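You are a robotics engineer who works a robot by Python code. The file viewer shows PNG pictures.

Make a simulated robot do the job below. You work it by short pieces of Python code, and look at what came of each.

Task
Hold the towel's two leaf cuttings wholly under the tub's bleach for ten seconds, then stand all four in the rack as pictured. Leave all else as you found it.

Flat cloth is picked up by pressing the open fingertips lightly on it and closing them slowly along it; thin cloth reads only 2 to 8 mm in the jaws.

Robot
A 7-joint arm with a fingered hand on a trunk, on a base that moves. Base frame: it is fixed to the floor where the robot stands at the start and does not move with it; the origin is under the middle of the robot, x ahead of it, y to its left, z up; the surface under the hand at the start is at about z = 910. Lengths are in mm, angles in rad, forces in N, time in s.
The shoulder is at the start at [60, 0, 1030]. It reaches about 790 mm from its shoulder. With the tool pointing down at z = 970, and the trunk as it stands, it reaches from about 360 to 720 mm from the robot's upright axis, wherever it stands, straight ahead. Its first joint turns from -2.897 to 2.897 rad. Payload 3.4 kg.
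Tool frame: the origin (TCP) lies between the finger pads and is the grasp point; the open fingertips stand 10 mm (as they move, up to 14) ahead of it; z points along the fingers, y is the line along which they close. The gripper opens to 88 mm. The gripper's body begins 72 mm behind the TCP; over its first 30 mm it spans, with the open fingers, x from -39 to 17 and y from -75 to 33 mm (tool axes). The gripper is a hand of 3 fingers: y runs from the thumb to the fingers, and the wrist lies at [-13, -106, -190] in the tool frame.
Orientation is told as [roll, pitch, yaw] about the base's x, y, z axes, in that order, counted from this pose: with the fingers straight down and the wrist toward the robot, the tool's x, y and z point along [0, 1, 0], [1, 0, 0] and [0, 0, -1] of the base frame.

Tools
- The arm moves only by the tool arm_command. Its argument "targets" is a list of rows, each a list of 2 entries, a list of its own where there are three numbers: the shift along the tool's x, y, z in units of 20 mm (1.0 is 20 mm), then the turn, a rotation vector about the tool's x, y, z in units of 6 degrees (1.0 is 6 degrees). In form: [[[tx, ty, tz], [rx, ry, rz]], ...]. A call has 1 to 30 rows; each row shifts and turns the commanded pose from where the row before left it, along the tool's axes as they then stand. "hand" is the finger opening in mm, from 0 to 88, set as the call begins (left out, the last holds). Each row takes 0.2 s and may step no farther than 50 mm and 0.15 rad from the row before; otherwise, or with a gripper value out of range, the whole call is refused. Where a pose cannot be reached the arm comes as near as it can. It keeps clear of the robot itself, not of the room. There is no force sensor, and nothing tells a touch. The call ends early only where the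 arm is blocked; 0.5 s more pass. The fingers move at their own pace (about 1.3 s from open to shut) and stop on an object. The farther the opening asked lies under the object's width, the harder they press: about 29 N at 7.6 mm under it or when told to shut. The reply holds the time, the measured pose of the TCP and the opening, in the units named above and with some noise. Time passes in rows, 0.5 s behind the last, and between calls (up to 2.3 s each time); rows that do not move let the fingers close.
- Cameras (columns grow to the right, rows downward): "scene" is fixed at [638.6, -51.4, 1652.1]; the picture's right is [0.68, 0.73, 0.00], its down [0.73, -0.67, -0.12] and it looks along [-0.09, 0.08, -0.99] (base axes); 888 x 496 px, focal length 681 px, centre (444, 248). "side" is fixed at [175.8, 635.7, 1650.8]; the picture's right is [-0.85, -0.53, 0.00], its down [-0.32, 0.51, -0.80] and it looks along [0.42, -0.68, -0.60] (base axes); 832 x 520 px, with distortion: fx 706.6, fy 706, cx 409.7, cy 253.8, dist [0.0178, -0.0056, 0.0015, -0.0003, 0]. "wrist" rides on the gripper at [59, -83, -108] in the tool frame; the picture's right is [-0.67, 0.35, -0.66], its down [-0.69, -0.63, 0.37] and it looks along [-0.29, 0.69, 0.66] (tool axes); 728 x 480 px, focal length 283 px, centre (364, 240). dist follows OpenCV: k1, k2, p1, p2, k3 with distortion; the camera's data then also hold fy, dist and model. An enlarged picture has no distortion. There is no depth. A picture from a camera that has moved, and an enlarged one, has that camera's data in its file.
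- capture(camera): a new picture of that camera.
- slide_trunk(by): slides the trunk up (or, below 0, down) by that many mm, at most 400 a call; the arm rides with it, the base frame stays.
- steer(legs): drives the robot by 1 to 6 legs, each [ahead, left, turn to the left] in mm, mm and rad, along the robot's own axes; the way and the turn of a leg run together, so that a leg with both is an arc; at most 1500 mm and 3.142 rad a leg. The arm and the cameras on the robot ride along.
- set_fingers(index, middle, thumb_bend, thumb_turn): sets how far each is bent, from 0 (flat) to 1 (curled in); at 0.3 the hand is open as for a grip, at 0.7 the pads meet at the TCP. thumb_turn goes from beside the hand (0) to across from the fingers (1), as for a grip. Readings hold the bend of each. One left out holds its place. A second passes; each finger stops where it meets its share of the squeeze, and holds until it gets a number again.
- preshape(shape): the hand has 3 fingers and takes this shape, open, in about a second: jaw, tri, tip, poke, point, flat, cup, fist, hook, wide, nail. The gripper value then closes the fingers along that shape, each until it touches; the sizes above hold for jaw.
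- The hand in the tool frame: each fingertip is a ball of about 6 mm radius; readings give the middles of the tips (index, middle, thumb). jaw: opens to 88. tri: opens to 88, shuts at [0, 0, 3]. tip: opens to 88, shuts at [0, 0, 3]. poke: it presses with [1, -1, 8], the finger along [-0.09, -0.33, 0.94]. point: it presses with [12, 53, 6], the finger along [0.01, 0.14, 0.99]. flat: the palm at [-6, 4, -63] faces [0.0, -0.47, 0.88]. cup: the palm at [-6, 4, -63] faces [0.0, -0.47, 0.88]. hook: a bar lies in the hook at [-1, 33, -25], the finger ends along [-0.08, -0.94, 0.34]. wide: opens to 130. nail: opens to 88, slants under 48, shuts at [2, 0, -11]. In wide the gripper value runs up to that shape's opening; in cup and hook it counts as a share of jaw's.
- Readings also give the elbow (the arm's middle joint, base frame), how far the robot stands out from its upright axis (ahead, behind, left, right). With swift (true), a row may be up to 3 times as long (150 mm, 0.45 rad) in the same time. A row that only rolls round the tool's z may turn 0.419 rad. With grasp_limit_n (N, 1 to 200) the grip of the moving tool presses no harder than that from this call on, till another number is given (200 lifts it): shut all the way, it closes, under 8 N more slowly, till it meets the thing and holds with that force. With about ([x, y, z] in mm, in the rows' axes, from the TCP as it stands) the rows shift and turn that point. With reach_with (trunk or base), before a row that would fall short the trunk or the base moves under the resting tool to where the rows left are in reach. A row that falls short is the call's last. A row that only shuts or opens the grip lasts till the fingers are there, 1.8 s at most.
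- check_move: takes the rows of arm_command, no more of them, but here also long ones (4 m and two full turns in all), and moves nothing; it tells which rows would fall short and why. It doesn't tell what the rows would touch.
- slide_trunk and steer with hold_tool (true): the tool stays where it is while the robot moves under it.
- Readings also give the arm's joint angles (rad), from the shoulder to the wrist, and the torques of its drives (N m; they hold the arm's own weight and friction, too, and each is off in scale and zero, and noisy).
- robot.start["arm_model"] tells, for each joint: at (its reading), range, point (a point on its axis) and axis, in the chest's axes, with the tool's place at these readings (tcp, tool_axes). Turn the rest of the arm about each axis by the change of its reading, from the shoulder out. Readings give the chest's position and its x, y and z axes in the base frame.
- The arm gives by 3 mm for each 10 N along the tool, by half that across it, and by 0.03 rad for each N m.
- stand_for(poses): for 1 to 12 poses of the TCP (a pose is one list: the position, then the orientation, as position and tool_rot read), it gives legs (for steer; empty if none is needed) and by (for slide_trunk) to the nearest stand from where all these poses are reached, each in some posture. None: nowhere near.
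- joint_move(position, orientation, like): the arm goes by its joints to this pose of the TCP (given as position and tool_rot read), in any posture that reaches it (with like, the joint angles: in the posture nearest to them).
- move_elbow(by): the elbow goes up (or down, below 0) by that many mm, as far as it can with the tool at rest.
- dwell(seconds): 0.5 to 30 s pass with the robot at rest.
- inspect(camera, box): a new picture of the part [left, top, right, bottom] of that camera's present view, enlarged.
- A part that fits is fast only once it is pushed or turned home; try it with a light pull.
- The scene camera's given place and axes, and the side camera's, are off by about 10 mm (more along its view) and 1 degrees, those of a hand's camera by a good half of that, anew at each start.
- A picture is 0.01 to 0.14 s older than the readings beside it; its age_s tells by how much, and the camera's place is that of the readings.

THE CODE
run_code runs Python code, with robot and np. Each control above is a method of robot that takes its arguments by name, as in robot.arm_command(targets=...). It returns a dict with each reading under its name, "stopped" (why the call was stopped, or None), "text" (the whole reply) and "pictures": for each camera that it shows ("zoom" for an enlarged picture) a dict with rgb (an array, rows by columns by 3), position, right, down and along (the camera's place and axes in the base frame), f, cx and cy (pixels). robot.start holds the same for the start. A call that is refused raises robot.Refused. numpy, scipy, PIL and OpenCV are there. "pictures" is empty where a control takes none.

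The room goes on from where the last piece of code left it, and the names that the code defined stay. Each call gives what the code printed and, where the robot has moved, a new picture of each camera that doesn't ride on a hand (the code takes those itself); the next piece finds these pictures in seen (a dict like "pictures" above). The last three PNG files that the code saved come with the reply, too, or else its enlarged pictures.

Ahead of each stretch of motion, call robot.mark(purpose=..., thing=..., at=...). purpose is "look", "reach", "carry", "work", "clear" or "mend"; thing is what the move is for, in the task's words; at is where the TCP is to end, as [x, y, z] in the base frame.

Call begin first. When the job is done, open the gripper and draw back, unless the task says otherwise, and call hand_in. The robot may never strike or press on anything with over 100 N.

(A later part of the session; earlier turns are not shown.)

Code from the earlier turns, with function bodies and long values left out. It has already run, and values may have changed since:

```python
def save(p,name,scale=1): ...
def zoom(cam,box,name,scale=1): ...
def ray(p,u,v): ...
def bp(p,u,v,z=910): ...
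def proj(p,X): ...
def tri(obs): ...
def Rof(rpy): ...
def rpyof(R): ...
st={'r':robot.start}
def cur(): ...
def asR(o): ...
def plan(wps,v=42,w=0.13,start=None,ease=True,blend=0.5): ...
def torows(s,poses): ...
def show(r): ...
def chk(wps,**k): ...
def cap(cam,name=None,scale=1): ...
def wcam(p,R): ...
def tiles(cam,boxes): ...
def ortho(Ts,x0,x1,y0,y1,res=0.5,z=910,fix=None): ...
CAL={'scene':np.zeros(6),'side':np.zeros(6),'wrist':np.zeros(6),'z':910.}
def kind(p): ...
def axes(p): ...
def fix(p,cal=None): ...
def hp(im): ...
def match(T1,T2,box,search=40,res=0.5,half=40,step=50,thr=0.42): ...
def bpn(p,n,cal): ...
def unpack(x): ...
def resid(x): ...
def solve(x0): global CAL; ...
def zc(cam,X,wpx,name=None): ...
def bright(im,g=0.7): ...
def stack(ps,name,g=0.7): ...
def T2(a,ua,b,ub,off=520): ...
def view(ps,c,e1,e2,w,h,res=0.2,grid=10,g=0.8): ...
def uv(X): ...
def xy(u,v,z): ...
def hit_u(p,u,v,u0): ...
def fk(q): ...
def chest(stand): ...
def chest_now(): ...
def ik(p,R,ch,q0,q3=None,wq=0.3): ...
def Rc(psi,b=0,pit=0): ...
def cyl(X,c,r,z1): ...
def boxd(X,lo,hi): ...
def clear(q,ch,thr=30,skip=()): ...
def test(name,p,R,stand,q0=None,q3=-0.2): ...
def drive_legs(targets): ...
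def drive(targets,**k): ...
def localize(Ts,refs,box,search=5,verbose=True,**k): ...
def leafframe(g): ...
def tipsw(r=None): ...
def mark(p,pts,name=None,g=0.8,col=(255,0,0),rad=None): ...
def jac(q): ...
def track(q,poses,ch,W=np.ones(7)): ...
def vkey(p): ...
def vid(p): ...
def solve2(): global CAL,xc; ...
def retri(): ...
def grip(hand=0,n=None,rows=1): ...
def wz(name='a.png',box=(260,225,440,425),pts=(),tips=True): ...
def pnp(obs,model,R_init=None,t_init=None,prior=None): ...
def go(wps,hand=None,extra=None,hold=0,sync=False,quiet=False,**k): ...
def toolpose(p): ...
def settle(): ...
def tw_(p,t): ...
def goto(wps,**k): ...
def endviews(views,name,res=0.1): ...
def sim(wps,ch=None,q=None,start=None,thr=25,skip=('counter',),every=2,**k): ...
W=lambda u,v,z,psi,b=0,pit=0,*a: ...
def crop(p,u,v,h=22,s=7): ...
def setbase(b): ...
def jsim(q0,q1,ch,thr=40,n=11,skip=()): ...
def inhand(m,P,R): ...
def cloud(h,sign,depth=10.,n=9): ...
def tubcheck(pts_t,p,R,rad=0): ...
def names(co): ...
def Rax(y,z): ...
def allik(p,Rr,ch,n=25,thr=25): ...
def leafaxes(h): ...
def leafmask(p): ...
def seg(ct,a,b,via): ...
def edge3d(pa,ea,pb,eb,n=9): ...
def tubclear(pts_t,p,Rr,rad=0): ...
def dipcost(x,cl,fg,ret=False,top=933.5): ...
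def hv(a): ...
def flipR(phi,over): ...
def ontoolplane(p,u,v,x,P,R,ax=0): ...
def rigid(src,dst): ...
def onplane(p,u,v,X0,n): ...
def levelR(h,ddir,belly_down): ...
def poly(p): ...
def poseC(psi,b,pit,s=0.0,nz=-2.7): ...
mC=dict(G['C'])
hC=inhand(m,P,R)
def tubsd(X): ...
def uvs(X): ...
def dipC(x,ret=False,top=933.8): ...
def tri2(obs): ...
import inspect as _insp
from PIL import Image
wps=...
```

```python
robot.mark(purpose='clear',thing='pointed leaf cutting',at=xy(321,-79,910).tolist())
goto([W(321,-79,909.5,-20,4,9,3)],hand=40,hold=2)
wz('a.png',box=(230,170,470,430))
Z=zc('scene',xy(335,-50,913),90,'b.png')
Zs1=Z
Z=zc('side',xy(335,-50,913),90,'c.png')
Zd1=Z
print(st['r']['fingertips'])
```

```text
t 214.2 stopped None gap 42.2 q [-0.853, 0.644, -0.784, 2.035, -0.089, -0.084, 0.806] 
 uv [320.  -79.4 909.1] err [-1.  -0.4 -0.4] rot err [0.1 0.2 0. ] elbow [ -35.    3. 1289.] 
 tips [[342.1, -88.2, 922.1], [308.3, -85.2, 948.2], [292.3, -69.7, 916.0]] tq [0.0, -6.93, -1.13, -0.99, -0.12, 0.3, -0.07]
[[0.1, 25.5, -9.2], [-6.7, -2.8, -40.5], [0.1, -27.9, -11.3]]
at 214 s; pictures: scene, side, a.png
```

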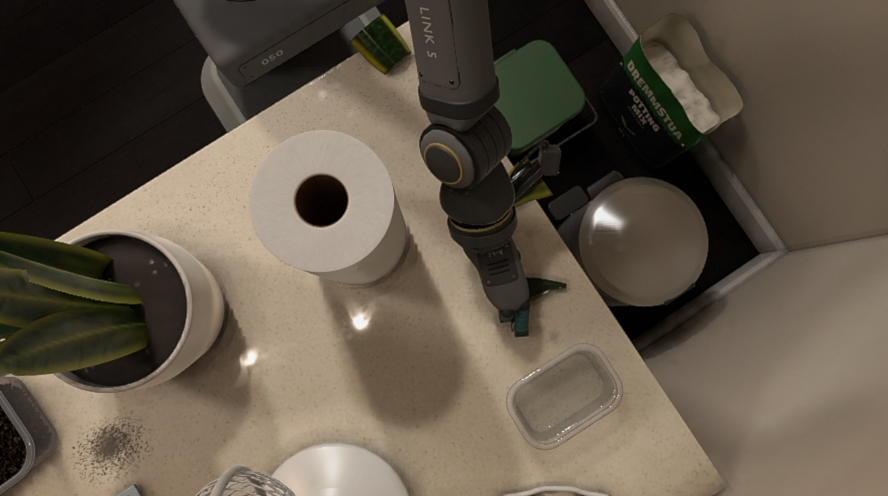

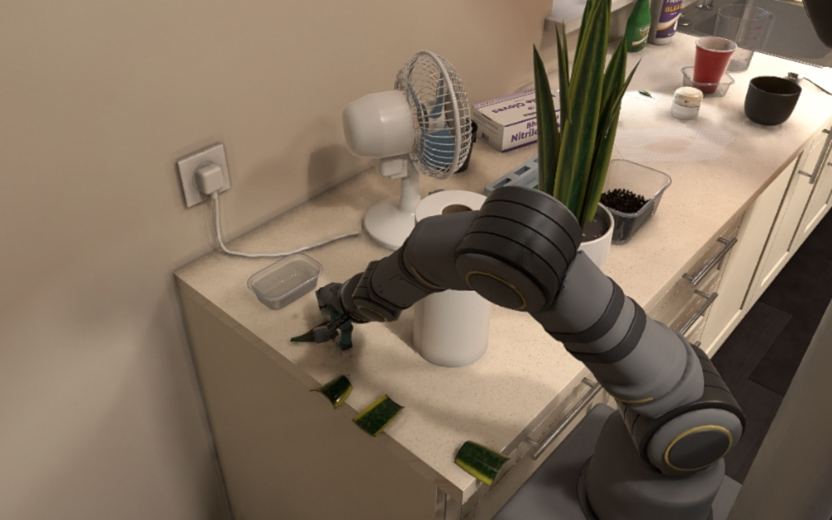

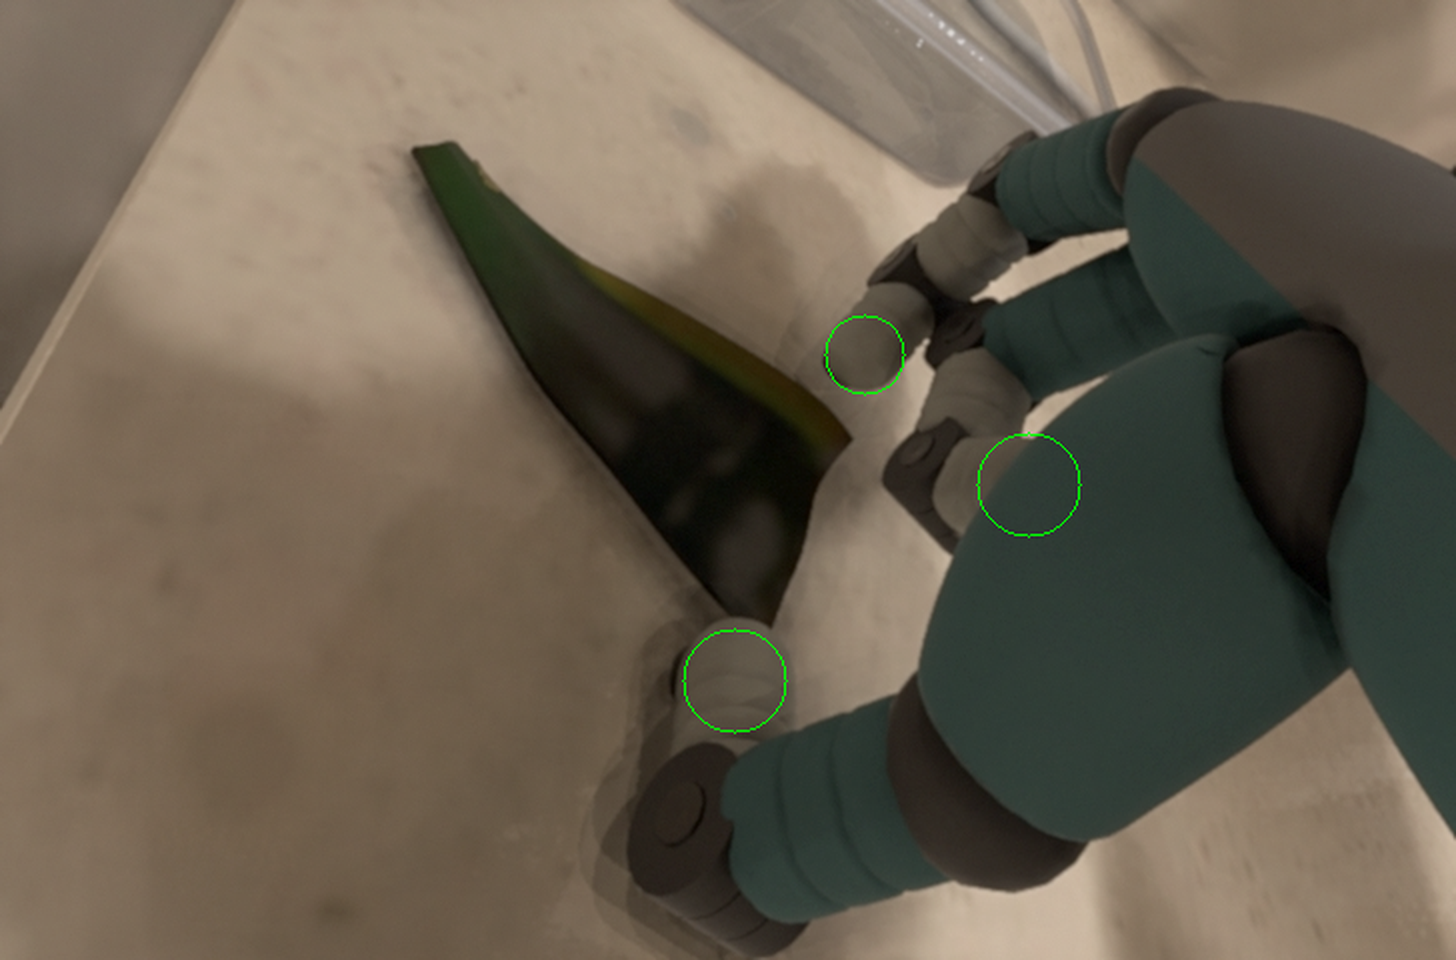

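```python
pw=wz('a.png',box=(230,170,470,430))
print(type(pw), pw['rgb'].shape if pw else None)
fw=fix(pw)
obsC={'tl':(412/2,150/2,913.6),'tr':(456/2,142/2,915.3),'br':(851/2,439/2,917.4)}
got={k:uv(bp(fw,*v)) for k,v in obsC.items()}
print(got)
P,R=settle()
print('pred',{k:uv(P+R@hC[k]) for k in ['tl','tr','br','bl']})
# rigid 2D fit of the lying model
A_=np.array([uv(mC[k])[:2] for k in got]);B_=np.array([got[k][:2] for k in got])
def fit2(A_,B_):
    a=A_-A_.mean(0);b=B_-B_.mean(0)
    th=np.arctan2((a[:,0]*b[:,1]-a[:,1]*b[:,0]).sum(),(a*b).sum())
    Q=np.array([[np.cos(th),-np.sin(th)],[np.sin(th),np.cos(th)]])
    return th,Q,B_.mean(0)-Q@A_.mean(0)
th,Q2,t2=fit2(A_,B_)
print(np.degrees(th),(A_@Q2.T+t2-B_))
mC2={k:xy(*(Q2@uv(v)[:2]+t2),v[2]) for k,v in mC.items()}
for i in (0,2,6,7,8,9,10,12):
    n,f=uv(mC2[f'N{i}']),uv(mC2[f'F{i}']); print(i,n,f)
from PIL import ImageDraw
def overlay(p,pts,name,scale=2,col=(255,0,0),r=2):
    im=Image.fromarray(p['rgb']).resize((p['rgb'].shape[1]*scale,p['rgb'].shape[0]*scale),Image.LANCZOS)
    d=ImageDraw.Draw(im);f=fix(p)
    for X in pts:
        a=np.array(proj(f,X))[:2]*scale; d.ellipse([a[0]-r,a[1]-r,a[0]+r,a[1]+r],fill=col)
    im.save(name); return im
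overlay(pw,[v for k,v in mC2.items() if k[0] in 'NF'],'a.png')
overlay(Zs1,[v for k,v in mC2.items() if k[0] in 'NF'],'b.png',scale=1)
```

```text
<class 'dict'> (480, 728, 3)
{'tl': array([345.4, -19.7, 913.6]), 'tr': array([348.5, -24.1, 915.3]), 'br': array([330.3, -89.3, 917.4])}
pred {'tl': array([349.2, -20.9, 911.2]), 'tr': array([352.1, -25.3, 912.9]), 'br': array([329.6, -90.2, 918.1]), 'bl': array([300.3, -75.8, 913.1])}
-1.973864342217112 [[ 0.1  0.3]
 [ 0.1  0.4]
 [-0.2 -0.7]]
0 [300.  -77.3 911.8] [330.3 -90.1 917.2]
2 [303.  -69.7 910.9] [335.9 -82.1 916. ]
6 [321.7 -43.5 910.5] [342.2 -53.8 913.1]
7 [326.  -38.8 910.7] [342.3 -47.3 913. ]
8 [330.2 -34.2 911.2] [342.8 -40.7 913.8]
9 [334.4 -29.8 912. ] [343.9 -34.1 914.7]
10 [338.2 -26.2 912.4] [345.5 -30.1 914.8]
12 [345.5 -19.3 913.4] [348.8 -23.6 915.2]
at 214 s; pictures: a.png, b.png
```

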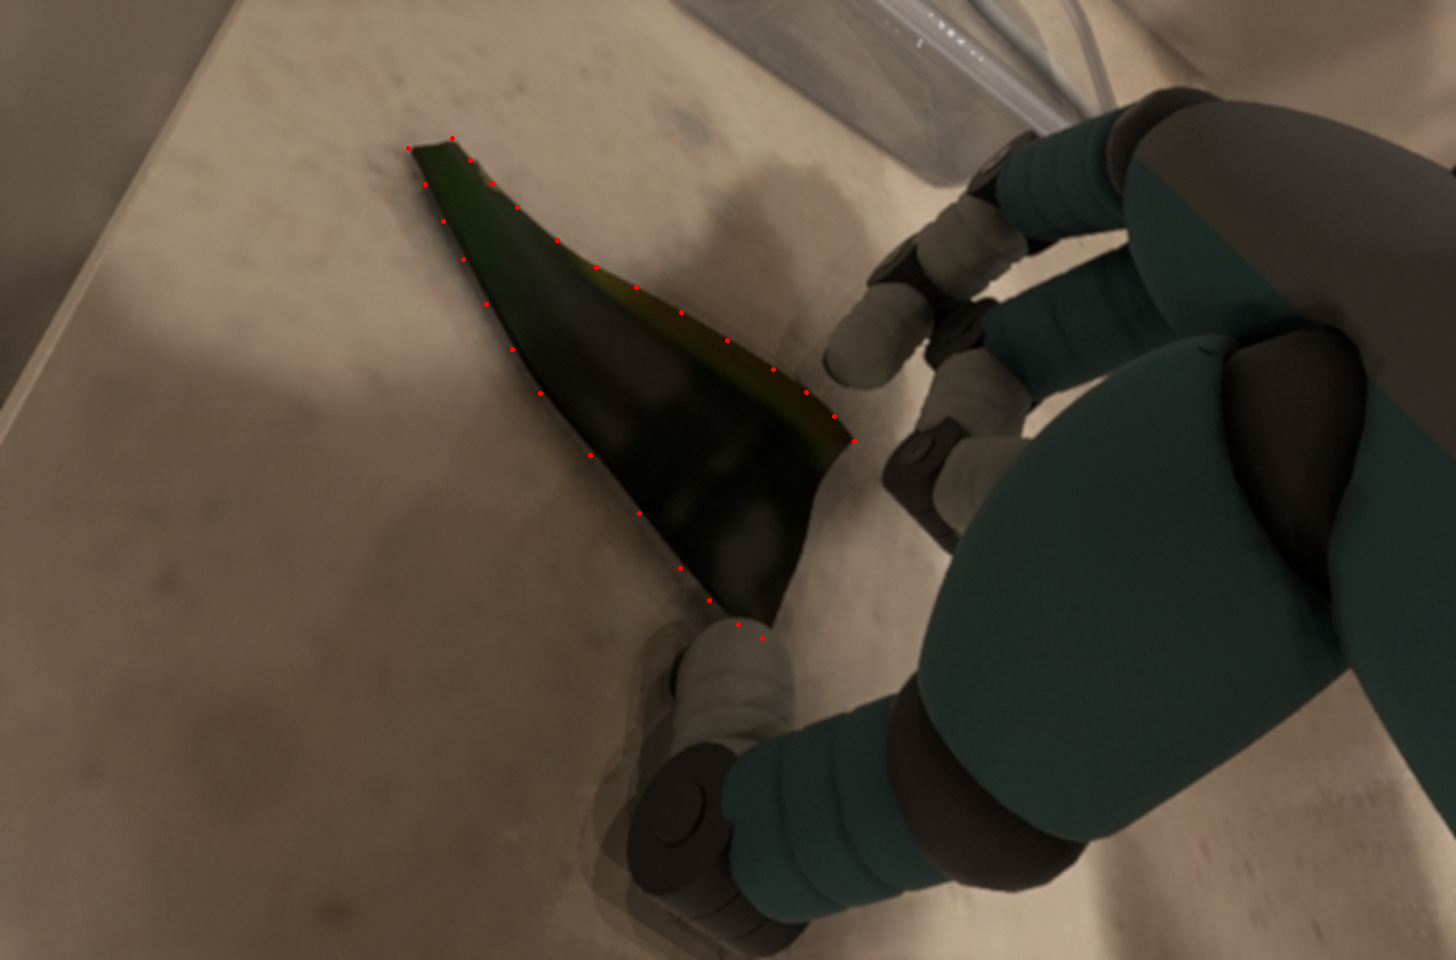

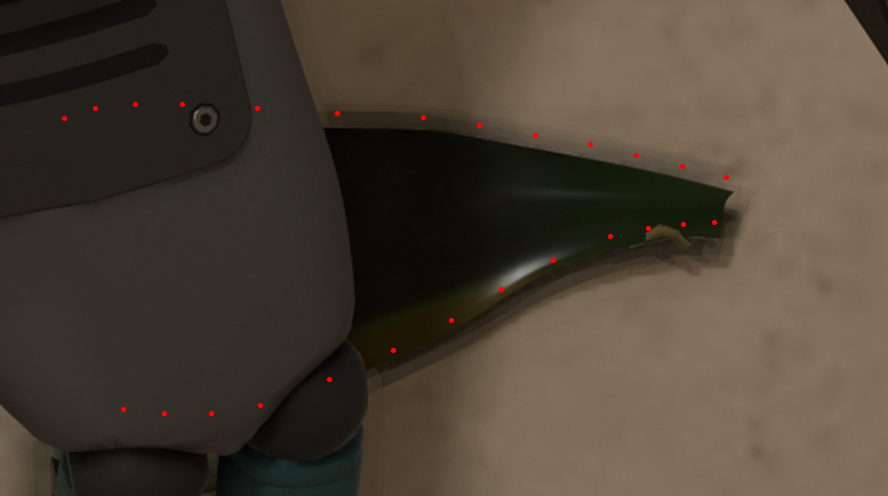

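```python
pc=np.array([338.6,-33.2])
robot.mark(purpose='reach',thing='pointed leaf cutting',at=xy(*pc,906).tolist())
w1=[W(322,-75,919,-21,3,8,12),W(336,-39,919,-29,0,4,22)]
w2=[W(*pc,910.5,-29,0,4,5)]
sim(w1+w2,every=20,thr=40)
goto(w1)
goto(w2,hand=24)
pw=wz('a.png',box=(260,225,440,425))
print(st['r']['fingertips'])
```

```text
0 [-0.88, 0.64, -0.8, 2.03, -0.08, -0.05, 0.81] e0 [ -38.    6. 1293.] [ 189.  -52. 1085.] {'roll': (33, 'hand0'), 'tub': (26, 'hand10')}
5 [-0.98, 0.81, -0.85, 1.77, 0.02, 0.3, 0.94] e0 [ -33.   43. 1261.] [ 229.   13. 1092.] {'tub': (8, 'hand10')}
rows 6 maxerr 0.0 max dq [0.1 0.1 0.  0.1 0.  0.2 0.1] worst {'roll': (33, 'hand0', 0), 'tub': (8, 'hand10', 4)} end [-0.98, 0.81, -0.85, 1.77, 0.02, 0.3, 0.94]
t 215.6 stopped None gap 40.1 q [-0.984, 0.787, -0.862, 1.787, 0.021, 0.3, 0.929] 
 uv [335.2 -39.1 917.3] err [-0.8 -0.1 -1.7] rot err [ 0.  -0.3 -0.4] elbow [ -36.   38. 1265.] 
 tips [[356.9, -51.2, 928.3], [326.7, -42.6, 956.2], [311.6, -25.6, 927.2]] tq [0.3, -9.02, -3.36, -3.55, -0.08, -0.25, 0.04]
t 216.8 stopped None gap 24.3 q [-0.976, 0.813, -0.846, 1.766, 0.026, 0.295, 0.934] 
 uv [339.3 -34.5 909.3] err [ 0.7 -1.3 -1.2] rot err [-0.1 -0.2  0.2] elbow [ -32.   43. 1260.] 
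 tips [[354.1, -40.7, 921.5], [329.4, -37.4, 948.4], [321.8, -23.7, 919.4]] tq [0.01, -9.77, -3.61, -3.3, -0.11, -0.37, 0.01]
[[1.7, 16.8, -11.0], [-7.3, -4.4, -39.5], [1.0, -19.8, -11.6]]
at 217 s; pictures: scene, side, a.png
```

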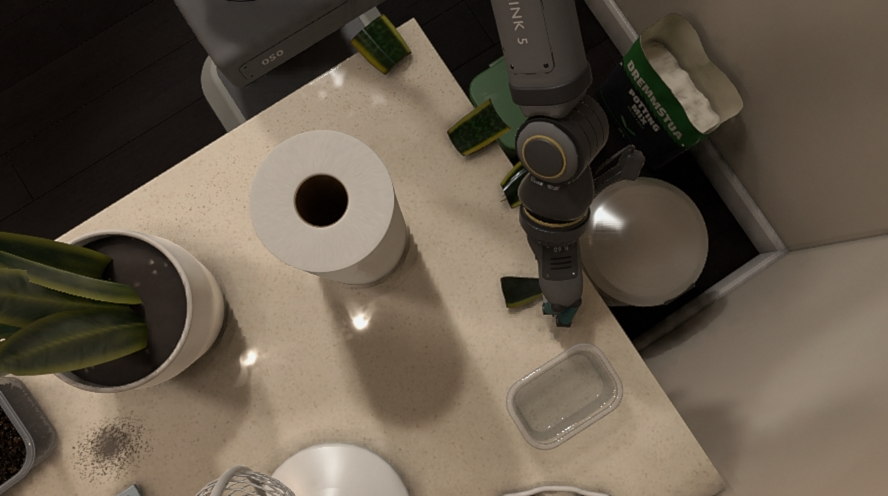

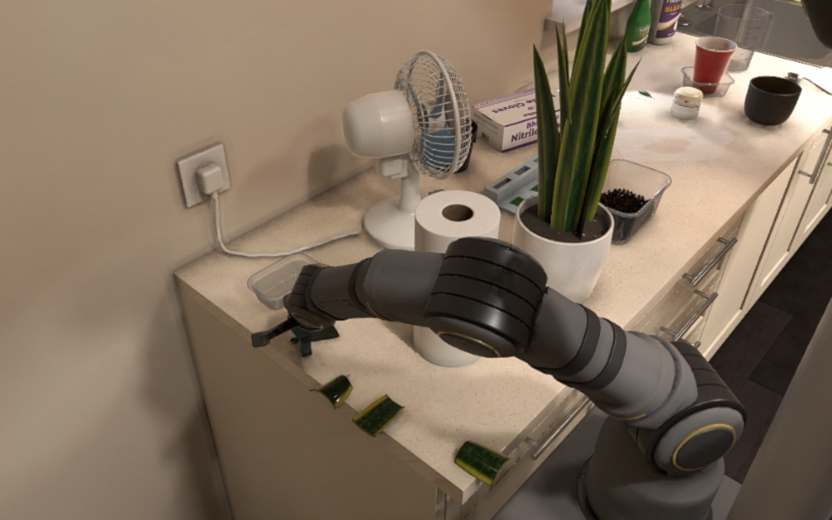

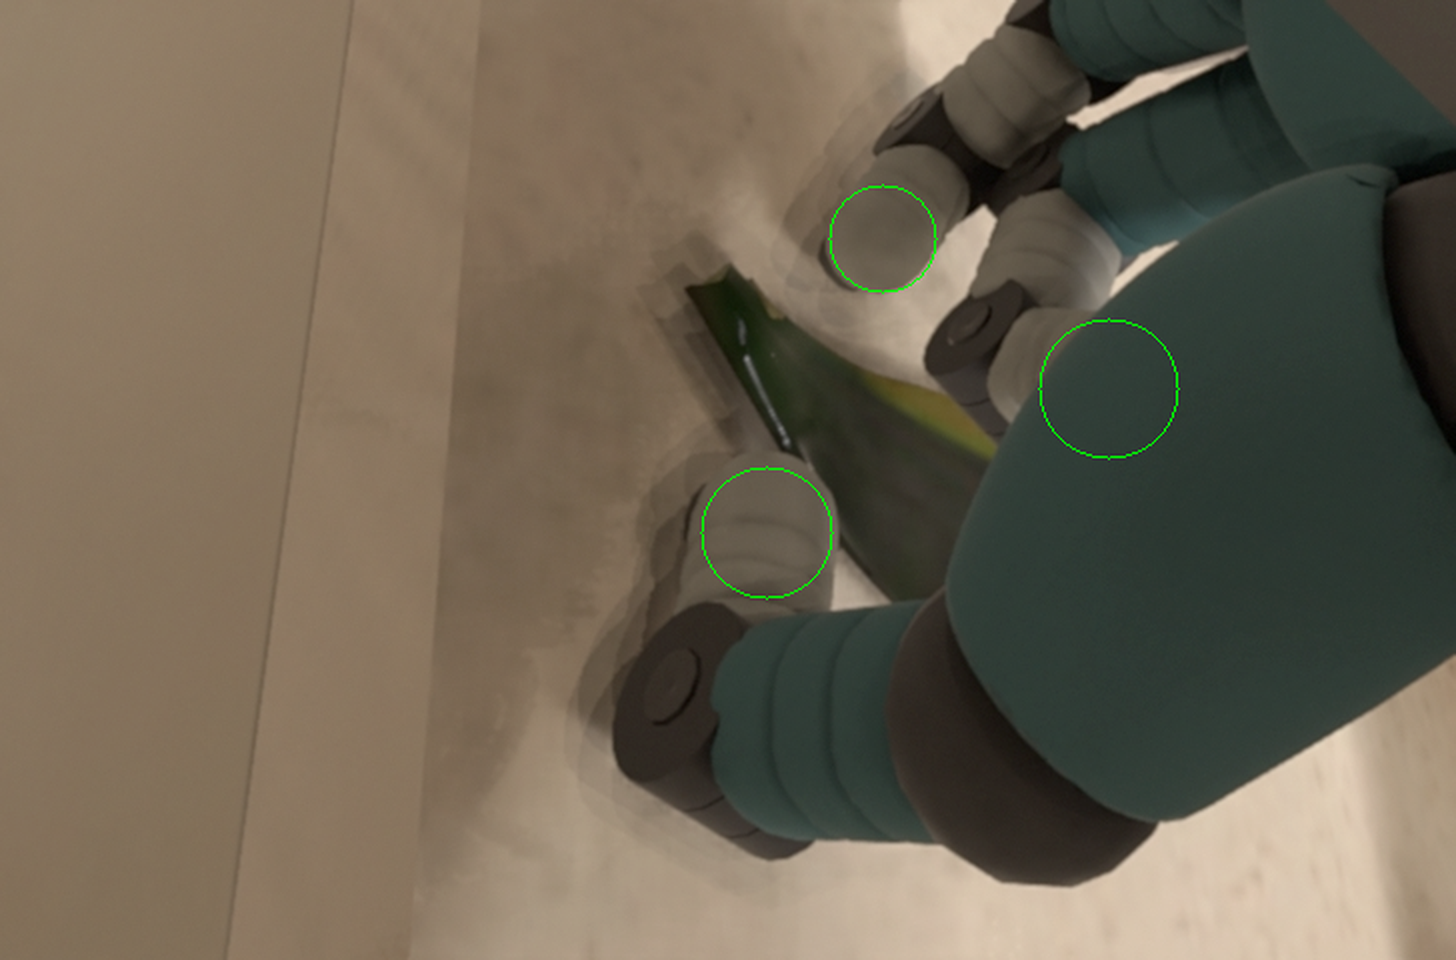

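```python
fw=fix(pw)
P=np.array(pw['position']);
P,R=settle()
tl=bp(fw,686/2,287/2,913.6);tr=bp(fw,729/2,264/2,915.3)
print(uv(tl),uv(tr),uv(mC2['tl']),uv(mC2['tr']),'TCP',uv(P))
print('tool',R.T@(tl-P),R.T@(tr-P))
d_=((uv(tl)+uv(tr))/2-(uv(mC2['tl'])+uv(mC2['tr']))/2)[:2]
for k in ['N8','F8','N9','F9']:
    X=xy(*(uv(mC2[k])[:2]+d_),mC2[k][2]); print(k,R.T@(X-P))
overlay(pw,[xy(*(uv(v)[:2]+d_),v[2]) for k,v in mC2.items() if k[0] in 'NF'],'a.png')
```

```text
[346.1 -19.6 913.6] [349.  -23.9 915.3] [345.5 -19.4 913.6] [348.6 -23.7 915.3] TCP [339.3 -34.5 909.3]
tool [16.3 -0.9 -4.3] [13.9  3.8 -5.7]
N8 [-4.1 -7.4 -2.5]
F8 [-3.8  6.9 -4. ]
N9 [ 1.8 -5.8 -3.1]
F9 [ 2.6  4.7 -5.1]
at 217 s; pictures: a.png
```

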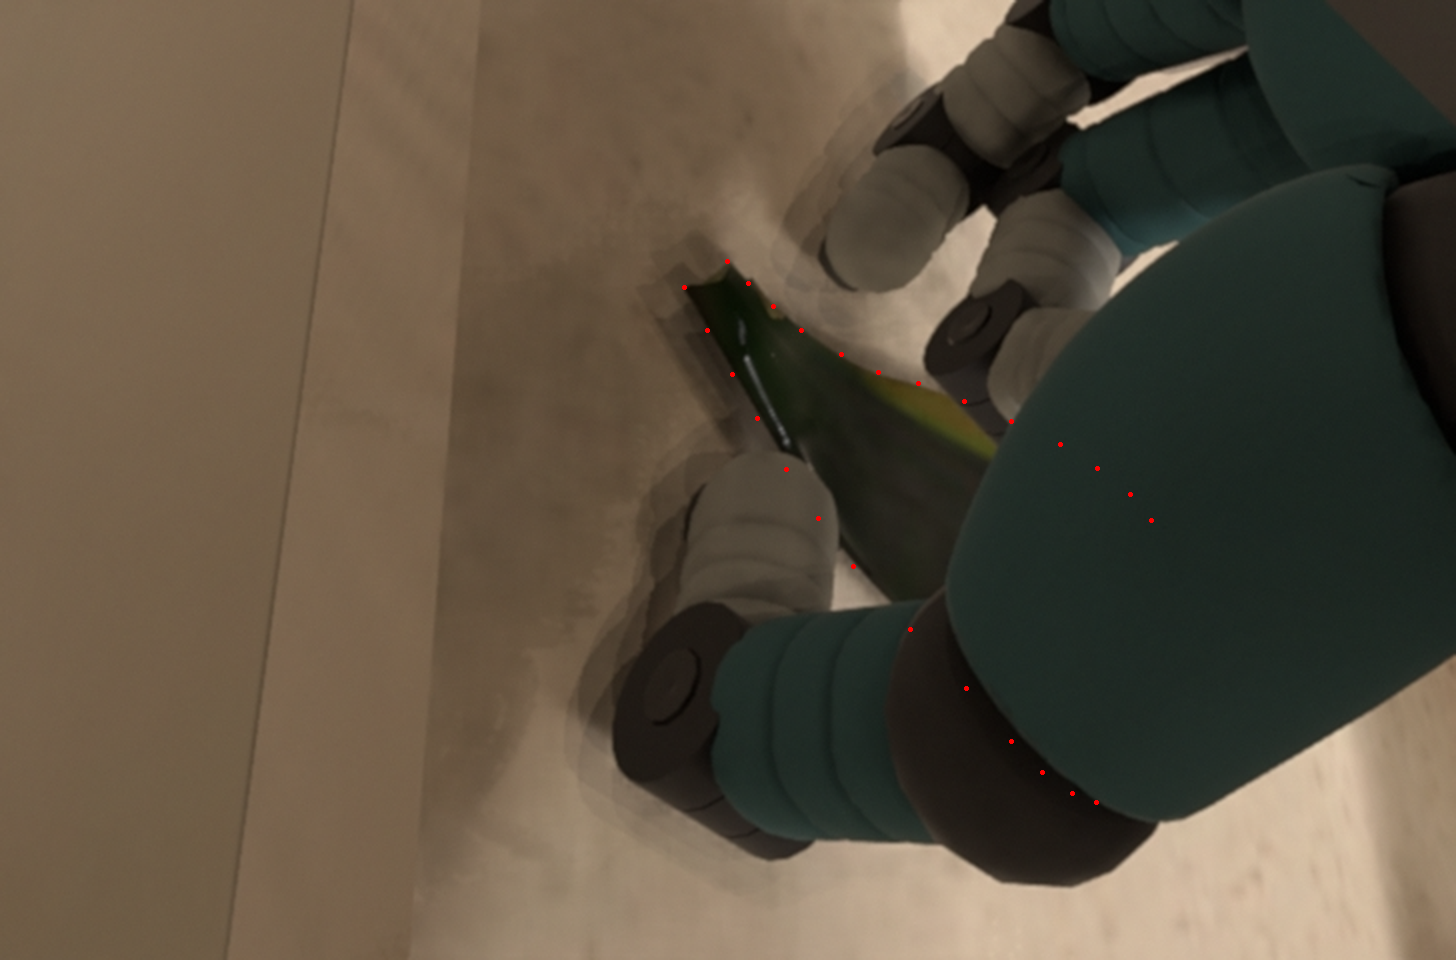

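```python
goto([W(338.2,-34.9,905.2,-29,0,1.5,3)])
r=grip(0,5,3)
print(st['r']['finger_gap'],st['r']['fingertips'],st['r']['joint torques'])
pw=wz('a.png',box=(260,225,440,425))
```

```text
t 218.1 stopped None gap 24.0 q [-0.906, 0.789, -0.782, 1.735, 0.037, 0.339, 0.887] 
 uv [339.6 -33.4 907.6] err [1.4 1.5 2.4] rot err [0.3 0.2 0.1] elbow [ -25.   30. 1264.] 
 tips [[356.8, -40.5, 918.0], [333.2, -37.1, 947.6], [322.5, -22.8, 918.8]] tq [0.0, -9.75, -3.59, -3.26, -0.17, -0.4, 0.02]
t 219.9 pos [715.7, 69.9, 906.6] rot [0.0, -0.022, -0.686] gap 6.2 stopped None 
 q [-0.909, 0.791, -0.785, 1.737, 0.037, 0.337, 0.89] elbow [371.2, 197.4, 1264.4] base [143.3, 92.0, -0.185] trunk [-571.0, 19.0]
[[3.1, 6.8, -9.3], [-7.1, -3.6, -44.9], [2.4, -13.7, -11.4]] [0.75, 0.98, 0.5, 1.0] [array([345.1, -34. , 916. ]), array([330.4, -37.5, 951.4]), array([326.8, -24.6, 917.7])]
6.2 [[3.1, 6.8, -9.3], [-7.1, -3.6, -44.9], [2.4, -13.7, -11.4]] [0.0, -9.91, -3.44, -3.55, -0.11, -0.32, 0.0]
at 220 s; pictures: scene, side, a.png
```

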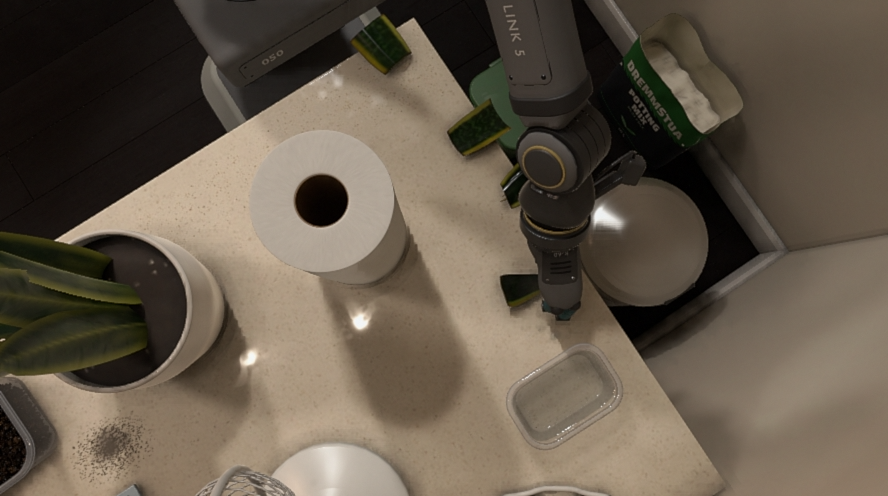

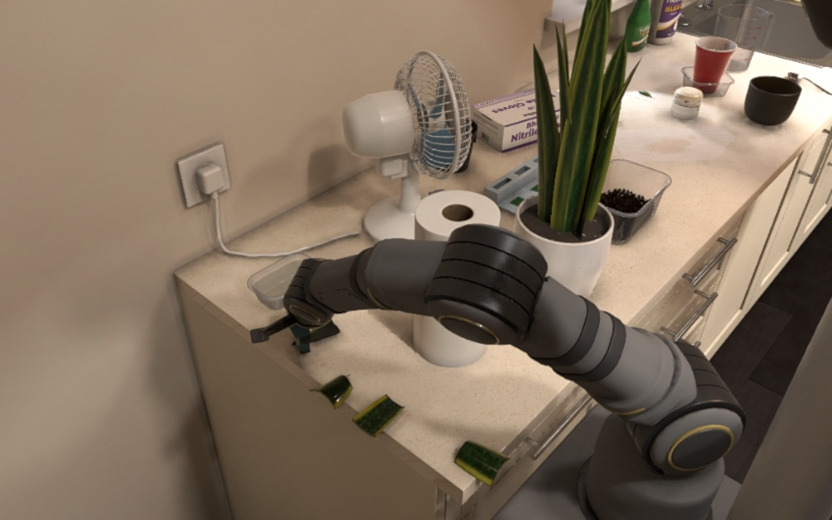

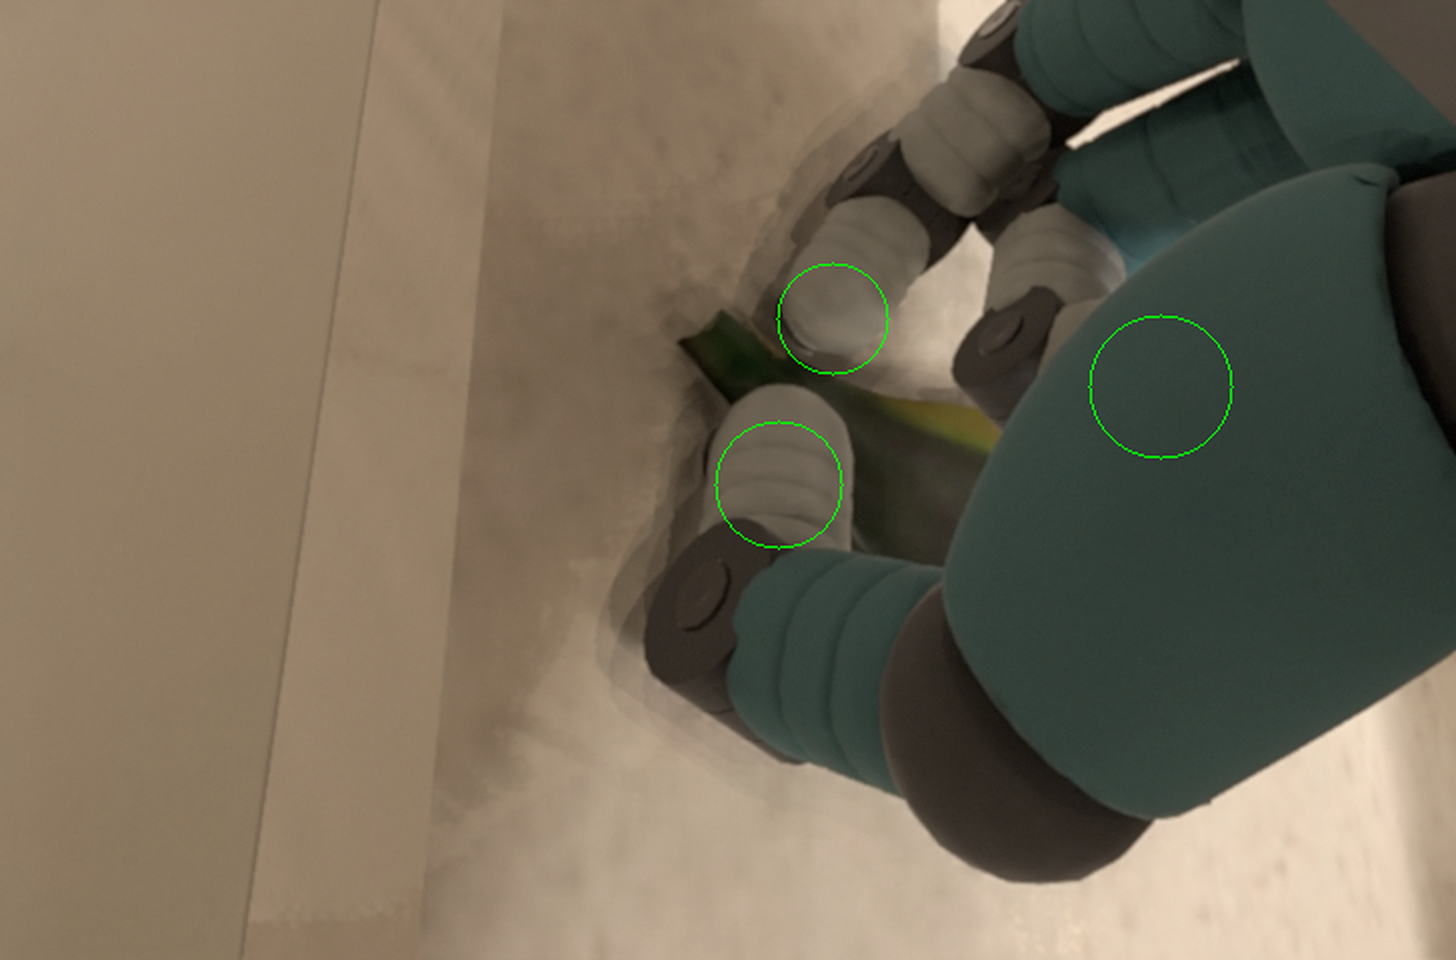

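```python
robot.mark(purpose='carry',thing='pointed leaf cutting',at=xy(338,-35,922).tolist())
goto([W(338.2,-34.9,921,-29,0,1.5,6)])
print(st['r']['finger_gap'],st['r']['fingertips'])
pw=wz('a.png',box=(260,225,440,425))
Zs1=zc('scene',xy(325,-55,925),100,'b.png')
Zd1=zc('side',xy(325,-55,925),100,'c.png')
stack([Zs1,Zd1],'b.png')
```

```text
t 221.1 stopped None gap 6.2 q [-0.92, 0.754, -0.801, 1.744, 0.026, 0.361, 0.878] 
 uv [336.8 -35.4 921.4] err [-1.4 -0.5  0.4] rot err [0.2 0.2 0.1] elbow [ -31.   27. 1274.] 
 tips [[344.1, -35.9, 930.9], [329.7, -39.5, 968.2], [325.8, -26.6, 932.5]] tq [0.0, -10.21, -3.47, -3.92, -0.15, -0.25, 0.0]
6.2 [[3.1, 6.8, -9.3], [-7.0, -3.2, -46.9], [2.4, -13.7, -11.4]]
at 221 s; pictures: scene, side, a.png, b.png
```

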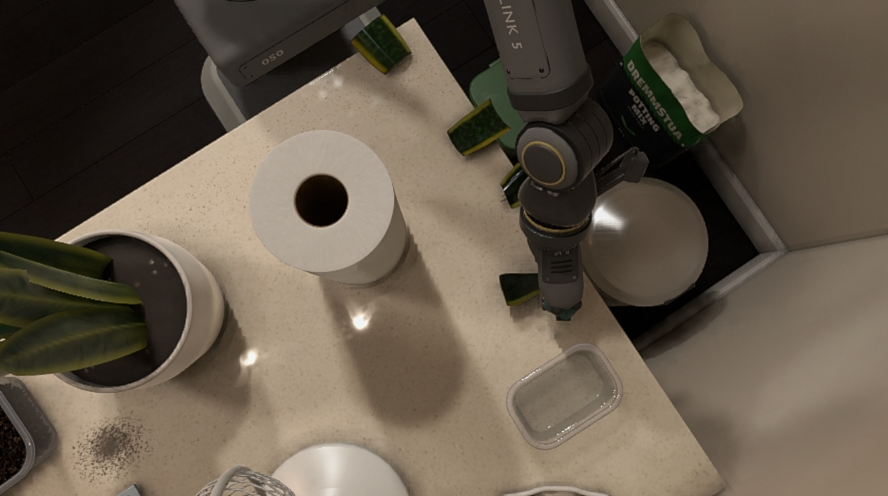

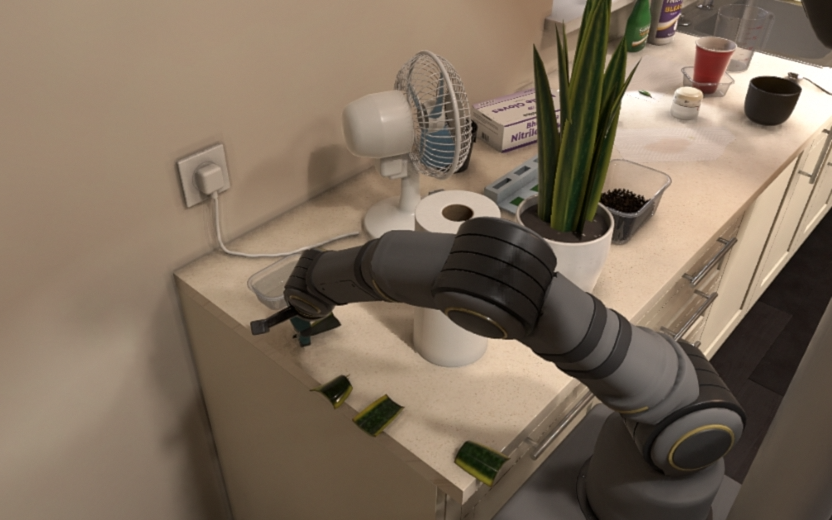

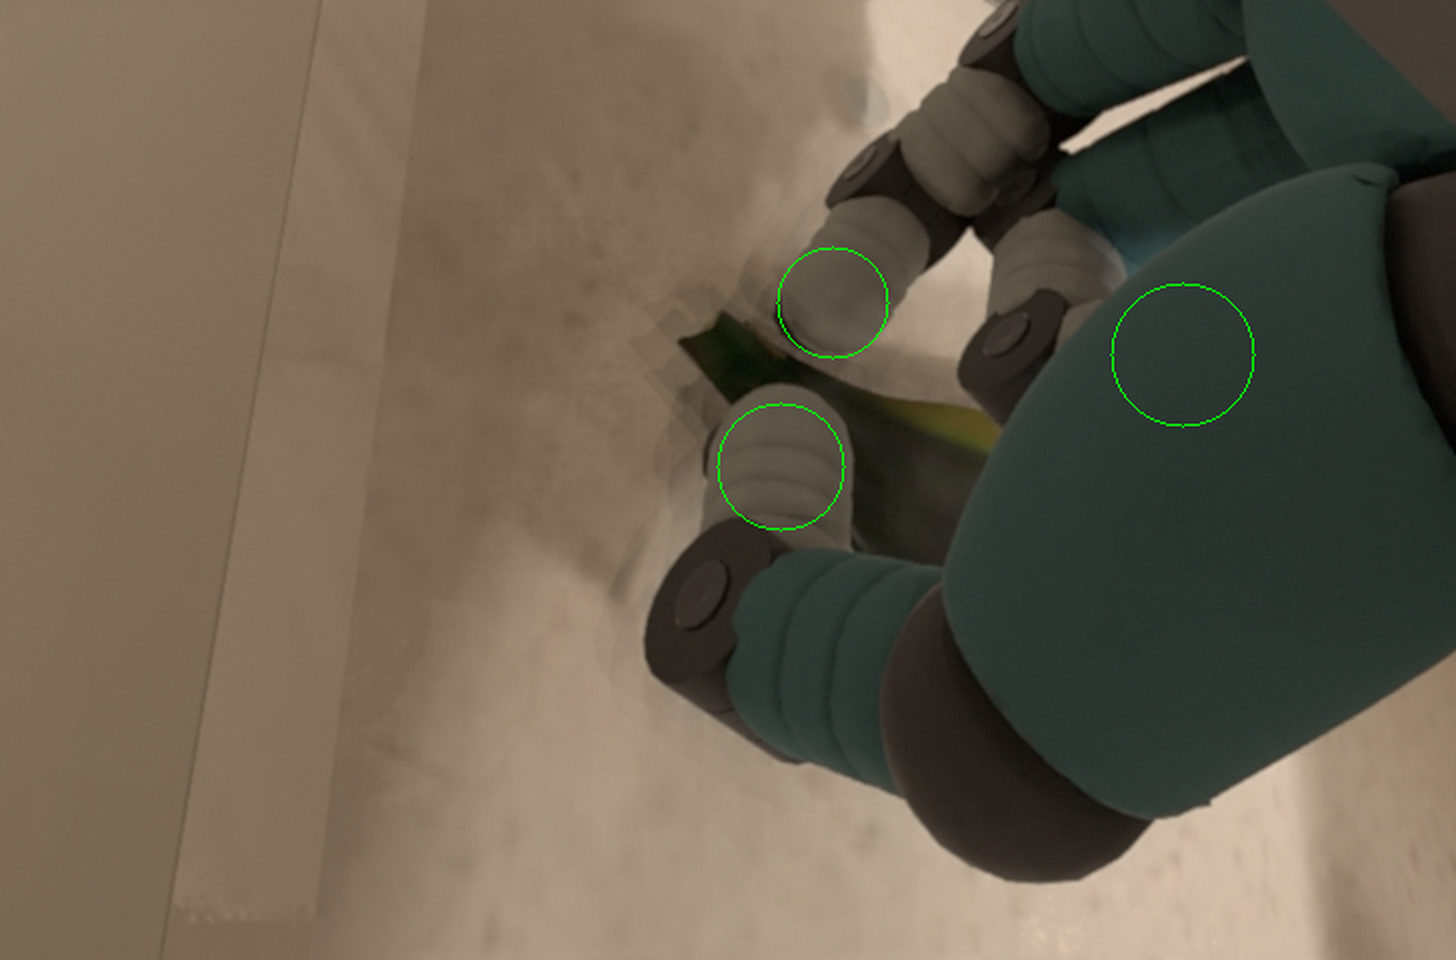

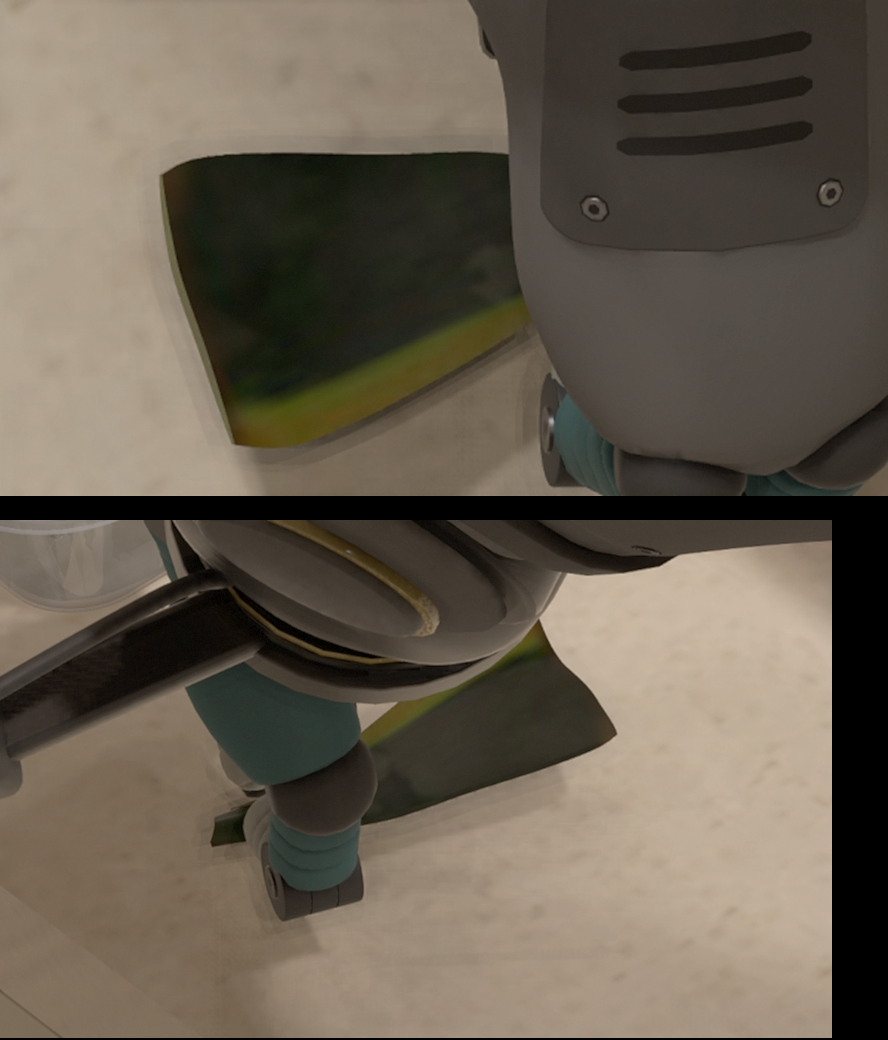

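```python
from scipy.optimize import least_squares, minimize
from scipy.spatial.transform import Rotation as Rot
def fitpose(obs,model,wts=None,prior=None):
    """obs: list of (picture, key, px, py). model: dict of world points (initial guess). returns moved model"""
    c=np.mean([model[k] for _,k,_,_ in obs],0)
    fs=[fix(o[0]) for o in obs]
    def mv(x,X): return c+Rot.from_rotvec(x[3:]/100).apply(X-c)+x[:3]
    def fun(x):
        out=[]
        for f,(p,k,a,b) in zip(fs,obs):
            X=mv(x,model[k]); d=np.array(ray(f,a,b)); d=d/np.linalg.norm(d); e=X-np.array(f['position']); e=e-d*(e@d)
            out+= [e@np.array(f['right']),e@np.array(f['down'])]
        out+=list(x*(0.01 if prior is None else prior))
        return np.array(out)
    s=least_squares(fun,np.zeros(6))
    print('res',np.round(s.fun[:-6],1).tolist(),'shift',np.round(s.x[:3],1),'rot deg',np.round(np.degrees(s.x[3:]/100),1))
    return {k:mv(s.x,v) for k,v in model.items()}
m0={k:v+np.array([0,0,15.]) for k,v in mC2.items()}
obs=[(Zs1,'bl',162,175),(Zs1,'br',233,443),(Zd1,'bl',617,214),(Zd1,'tl',212,326),(Zd1,'tr',214,297),(Zd1,'br',540,100)]
mC3=fitpose(obs,m0)
for k in ['bl','br','tl','tr']: print(k,uv(mC3[k]))
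P,R=settle()
def toolray(p,a,b):
    # ray of a wrist picture in the tool frame (uses the picture's own pose and the fixed mount)
    f=fix(p); return f
print('TCP',uv(P))
fw=fix(pw)
print('wrist cam in tool',R.T@(np.array(fw['position'])-P),R.T@np.array(fw['along']))
for k,(a,b) in {'tl':(679/2,340/2),'tr':(724/2,311/2)}.items():
    print(k,uv(bp(fw,a,b,mC3[k][2])),R.T@(mC3[k]-P))
print({k:R.T@(mC3[k]-P) for k in ['bl','br','N9','F9','k0']})
print(CAL)
```

```text
Traceback (most recent call last):
  File "code165", line 20, in <module>
    mC3=fitpose(obs,m0)
  File "code165", line 15, in fitpose
    s=least_squares(fun,np.zeros(6))
  File "code165", line 11, in fun
    X=mv(x,model[k]); d=np.array(ray(f,a,b)); d=d/np.linalg.norm(d); e=X-np.array(f['position']); e=e-d*(e@d)
                                                                                                         ~^~
ValueError: matmul: Input operand 1 has a mismatch in its core dimension 0, with gufunc signature (n?,k),(k,m?)->(n?,m?) (size 2 is different from 3)
at 221 s; pictures: none, as the robot has not moved
```

```python
print(ray(fix(Zs1),100,100))
def fitpose(obs,model,prior=None,quiet=False):
    c=np.mean([model[k] for _,k,_,_ in obs],0)
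    fs=[fix(o[0]) for o in obs]
    rays=[ray(f,o[2],o[3]) for f,o in zip(fs,obs)]
    def mv(x,X): return c+Rot.from_rotvec(x[3:]/100).apply(X-c)+x[:3]
    def fun(x):
        out=[]
        for f,(o_,d),(p,k,a,b) in zip(fs,rays,obs):
            X=mv(x,model[k]); d=d/np.linalg.norm(d); e=X-o_; e=e-d*(e@d)
            out+= [e@np.array(f['right']),e@np.array(f['down'])]
        out+=list(x*(0.01 if prior is None else prior))
        return np.array(out)
    s=least_squares(fun,np.zeros(6))
    if not quiet: print('res',np.round(s.fun[:-6],1).tolist(),'shift',np.round(s.x[:3],1),'rot deg',np.round(np.degrees(s.x[3:]/100),1))
    return {k:mv(s.x,v) for k,v in model.items()}
mC3=fitpose(obs,m0)
for k in ['bl','br','tl','tr']: print(k,uv(mC3[k]))
P,R=settle()
print('TCP',uv(P))
fw=fix(pw)
print('wrist cam in tool',R.T@(np.array(fw['position'])-P),R.T@np.array(fw['along']))
for k,(a,b) in {'tl':(679/2,340/2),'tr':(724/2,311/2)}.items():
    print(k,uv(bp(fw,a,b,mC3[k][2])),R.T@(mC3[k]-P))
print({k:R.T@(mC3[k]-P) for k in ['bl','br','N9','F9','k0']})
print(CAL)
```

```text
(array([ 653.7,  -48.4, 1657.9]), array([ 0. ,  0.1, -1. ]))
res [-0.2, -0.1, -0.1, -0.0, -0.3, 0.0, -0.0, -0.2, 0.1, 0.1, -0.2, -0.0] shift [-2.5 -1.   2.8] rot deg [-3.6 10.7  3.4]
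bl [298.8 -80.2 935.4]
br [330.  -90.8 936.7]
tl [339.8 -20.3 924. ]
tr [343.5 -24.2 925.5]
TCP [336.8 -35.4 921.4]
wrist cam in tool [  62.1  -78.1 -108. ] [-0.3  0.7  0.7]
tl [338.9 -21.2 924. ] [14.7 -4.6 -2.7]
tr [342.4 -25.7 925.5] [13.   0.5 -4.1]
{'bl': array([-57.6, -11.4, -14.3]), 'br': array([-51.8,  21.2, -14.9]), 'N9': array([ 0. , -8.5, -4.1]), 'F9': array([ 1.8,  2.1, -5.2]), 'k0': array([-54.7,   9.3,  -9.3])}
{'scene': array([12.5,  8.3, -6.8, -0. ,  0. ,  0. ]), 'side': array([-2.7, -3.2,  4.6, -0. ,  0. , -0. ]), 'wrist': array([-0.4, -5. ,  3. ,  0. ,  0. , -0. ]), 'z': np.float64(909.8997510434256)}
at 221 s; pictures: none, as the robot has not moved
```

```python
MR=np.array([[-0.67,0.35,-0.66],[-0.69,-0.63,0.37],[-0.29,0.69,0.66]])
def picpose(p):
    """tool pose that belongs to a wrist picture"""
    A=np.c_[p['right'],p['down'],p['along']]
    Rr=A@np.linalg.inv(MTA)
    u_,s_,vt=np.linalg.svd(Rr);Rr=u_@vt
    return np.array(p['position'])-Rr@MTP,Rr
# mount from many fresh readings
acc=[];accp=[]
for i in range(4):
    p=robot.capture(camera='wrist')['pictures']['wrist']
    acc.append(R.T@np.c_[p['right'],p['down'],p['along']]); accp.append(R.T@(np.array(p['position'])-P))
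print(np.round(np.mean(acc,0),3).tolist(),np.round(accp,2).tolist())
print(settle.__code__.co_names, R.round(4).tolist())
```

```text
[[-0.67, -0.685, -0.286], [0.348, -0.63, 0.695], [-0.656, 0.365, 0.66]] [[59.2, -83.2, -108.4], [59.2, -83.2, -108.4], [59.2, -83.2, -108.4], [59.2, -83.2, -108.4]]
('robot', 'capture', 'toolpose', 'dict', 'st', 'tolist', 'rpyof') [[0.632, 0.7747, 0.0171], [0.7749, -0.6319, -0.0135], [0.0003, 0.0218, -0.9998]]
at 221 s; pictures: none, as the robot has not moved
```

```python
P,R=toolpose(pw)
def circ(im,p,X,rad,scale=2,col=(255,0,0)):
    f=fix(p);a=np.array(proj(f,X))[:2]*scale
    rr=rad*f['f']/((X-np.array(f['position']))@np.array(f['along']))*scale
    ImageDraw.Draw(im).ellipse([a[0]-rr,a[1]-rr,a[0]+rr,a[1]+rr],outline=col)
hC2={k:R.T@(v-P) for k,v in mC3.items()}
im=overlay(pw,[v for k,v in mC3.items() if k[0] in 'NF'],'a.png')
TP=[(2.4,-13.7,-11.4,6.5),(2,-33,-20.5,7.5),(3.1,6.8,-9.3,6),(3,18.5,-14.8,6.5),(3.5,33,-29,6.8)]
for t in TP: circ(im,pw,P+R@np.array(t[:3]),t[3],col=(0,255,255))
im.save('a.png')
im2=Image.fromarray(Zd1['rgb'])
for t in TP: circ(im2,Zd1,P+R@np.array(t[:3]),t[3],scale=1,col=(0,255,255))
im2.save('b.png')
```

```text
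at 221 s; pictures: a.png, b.png
```

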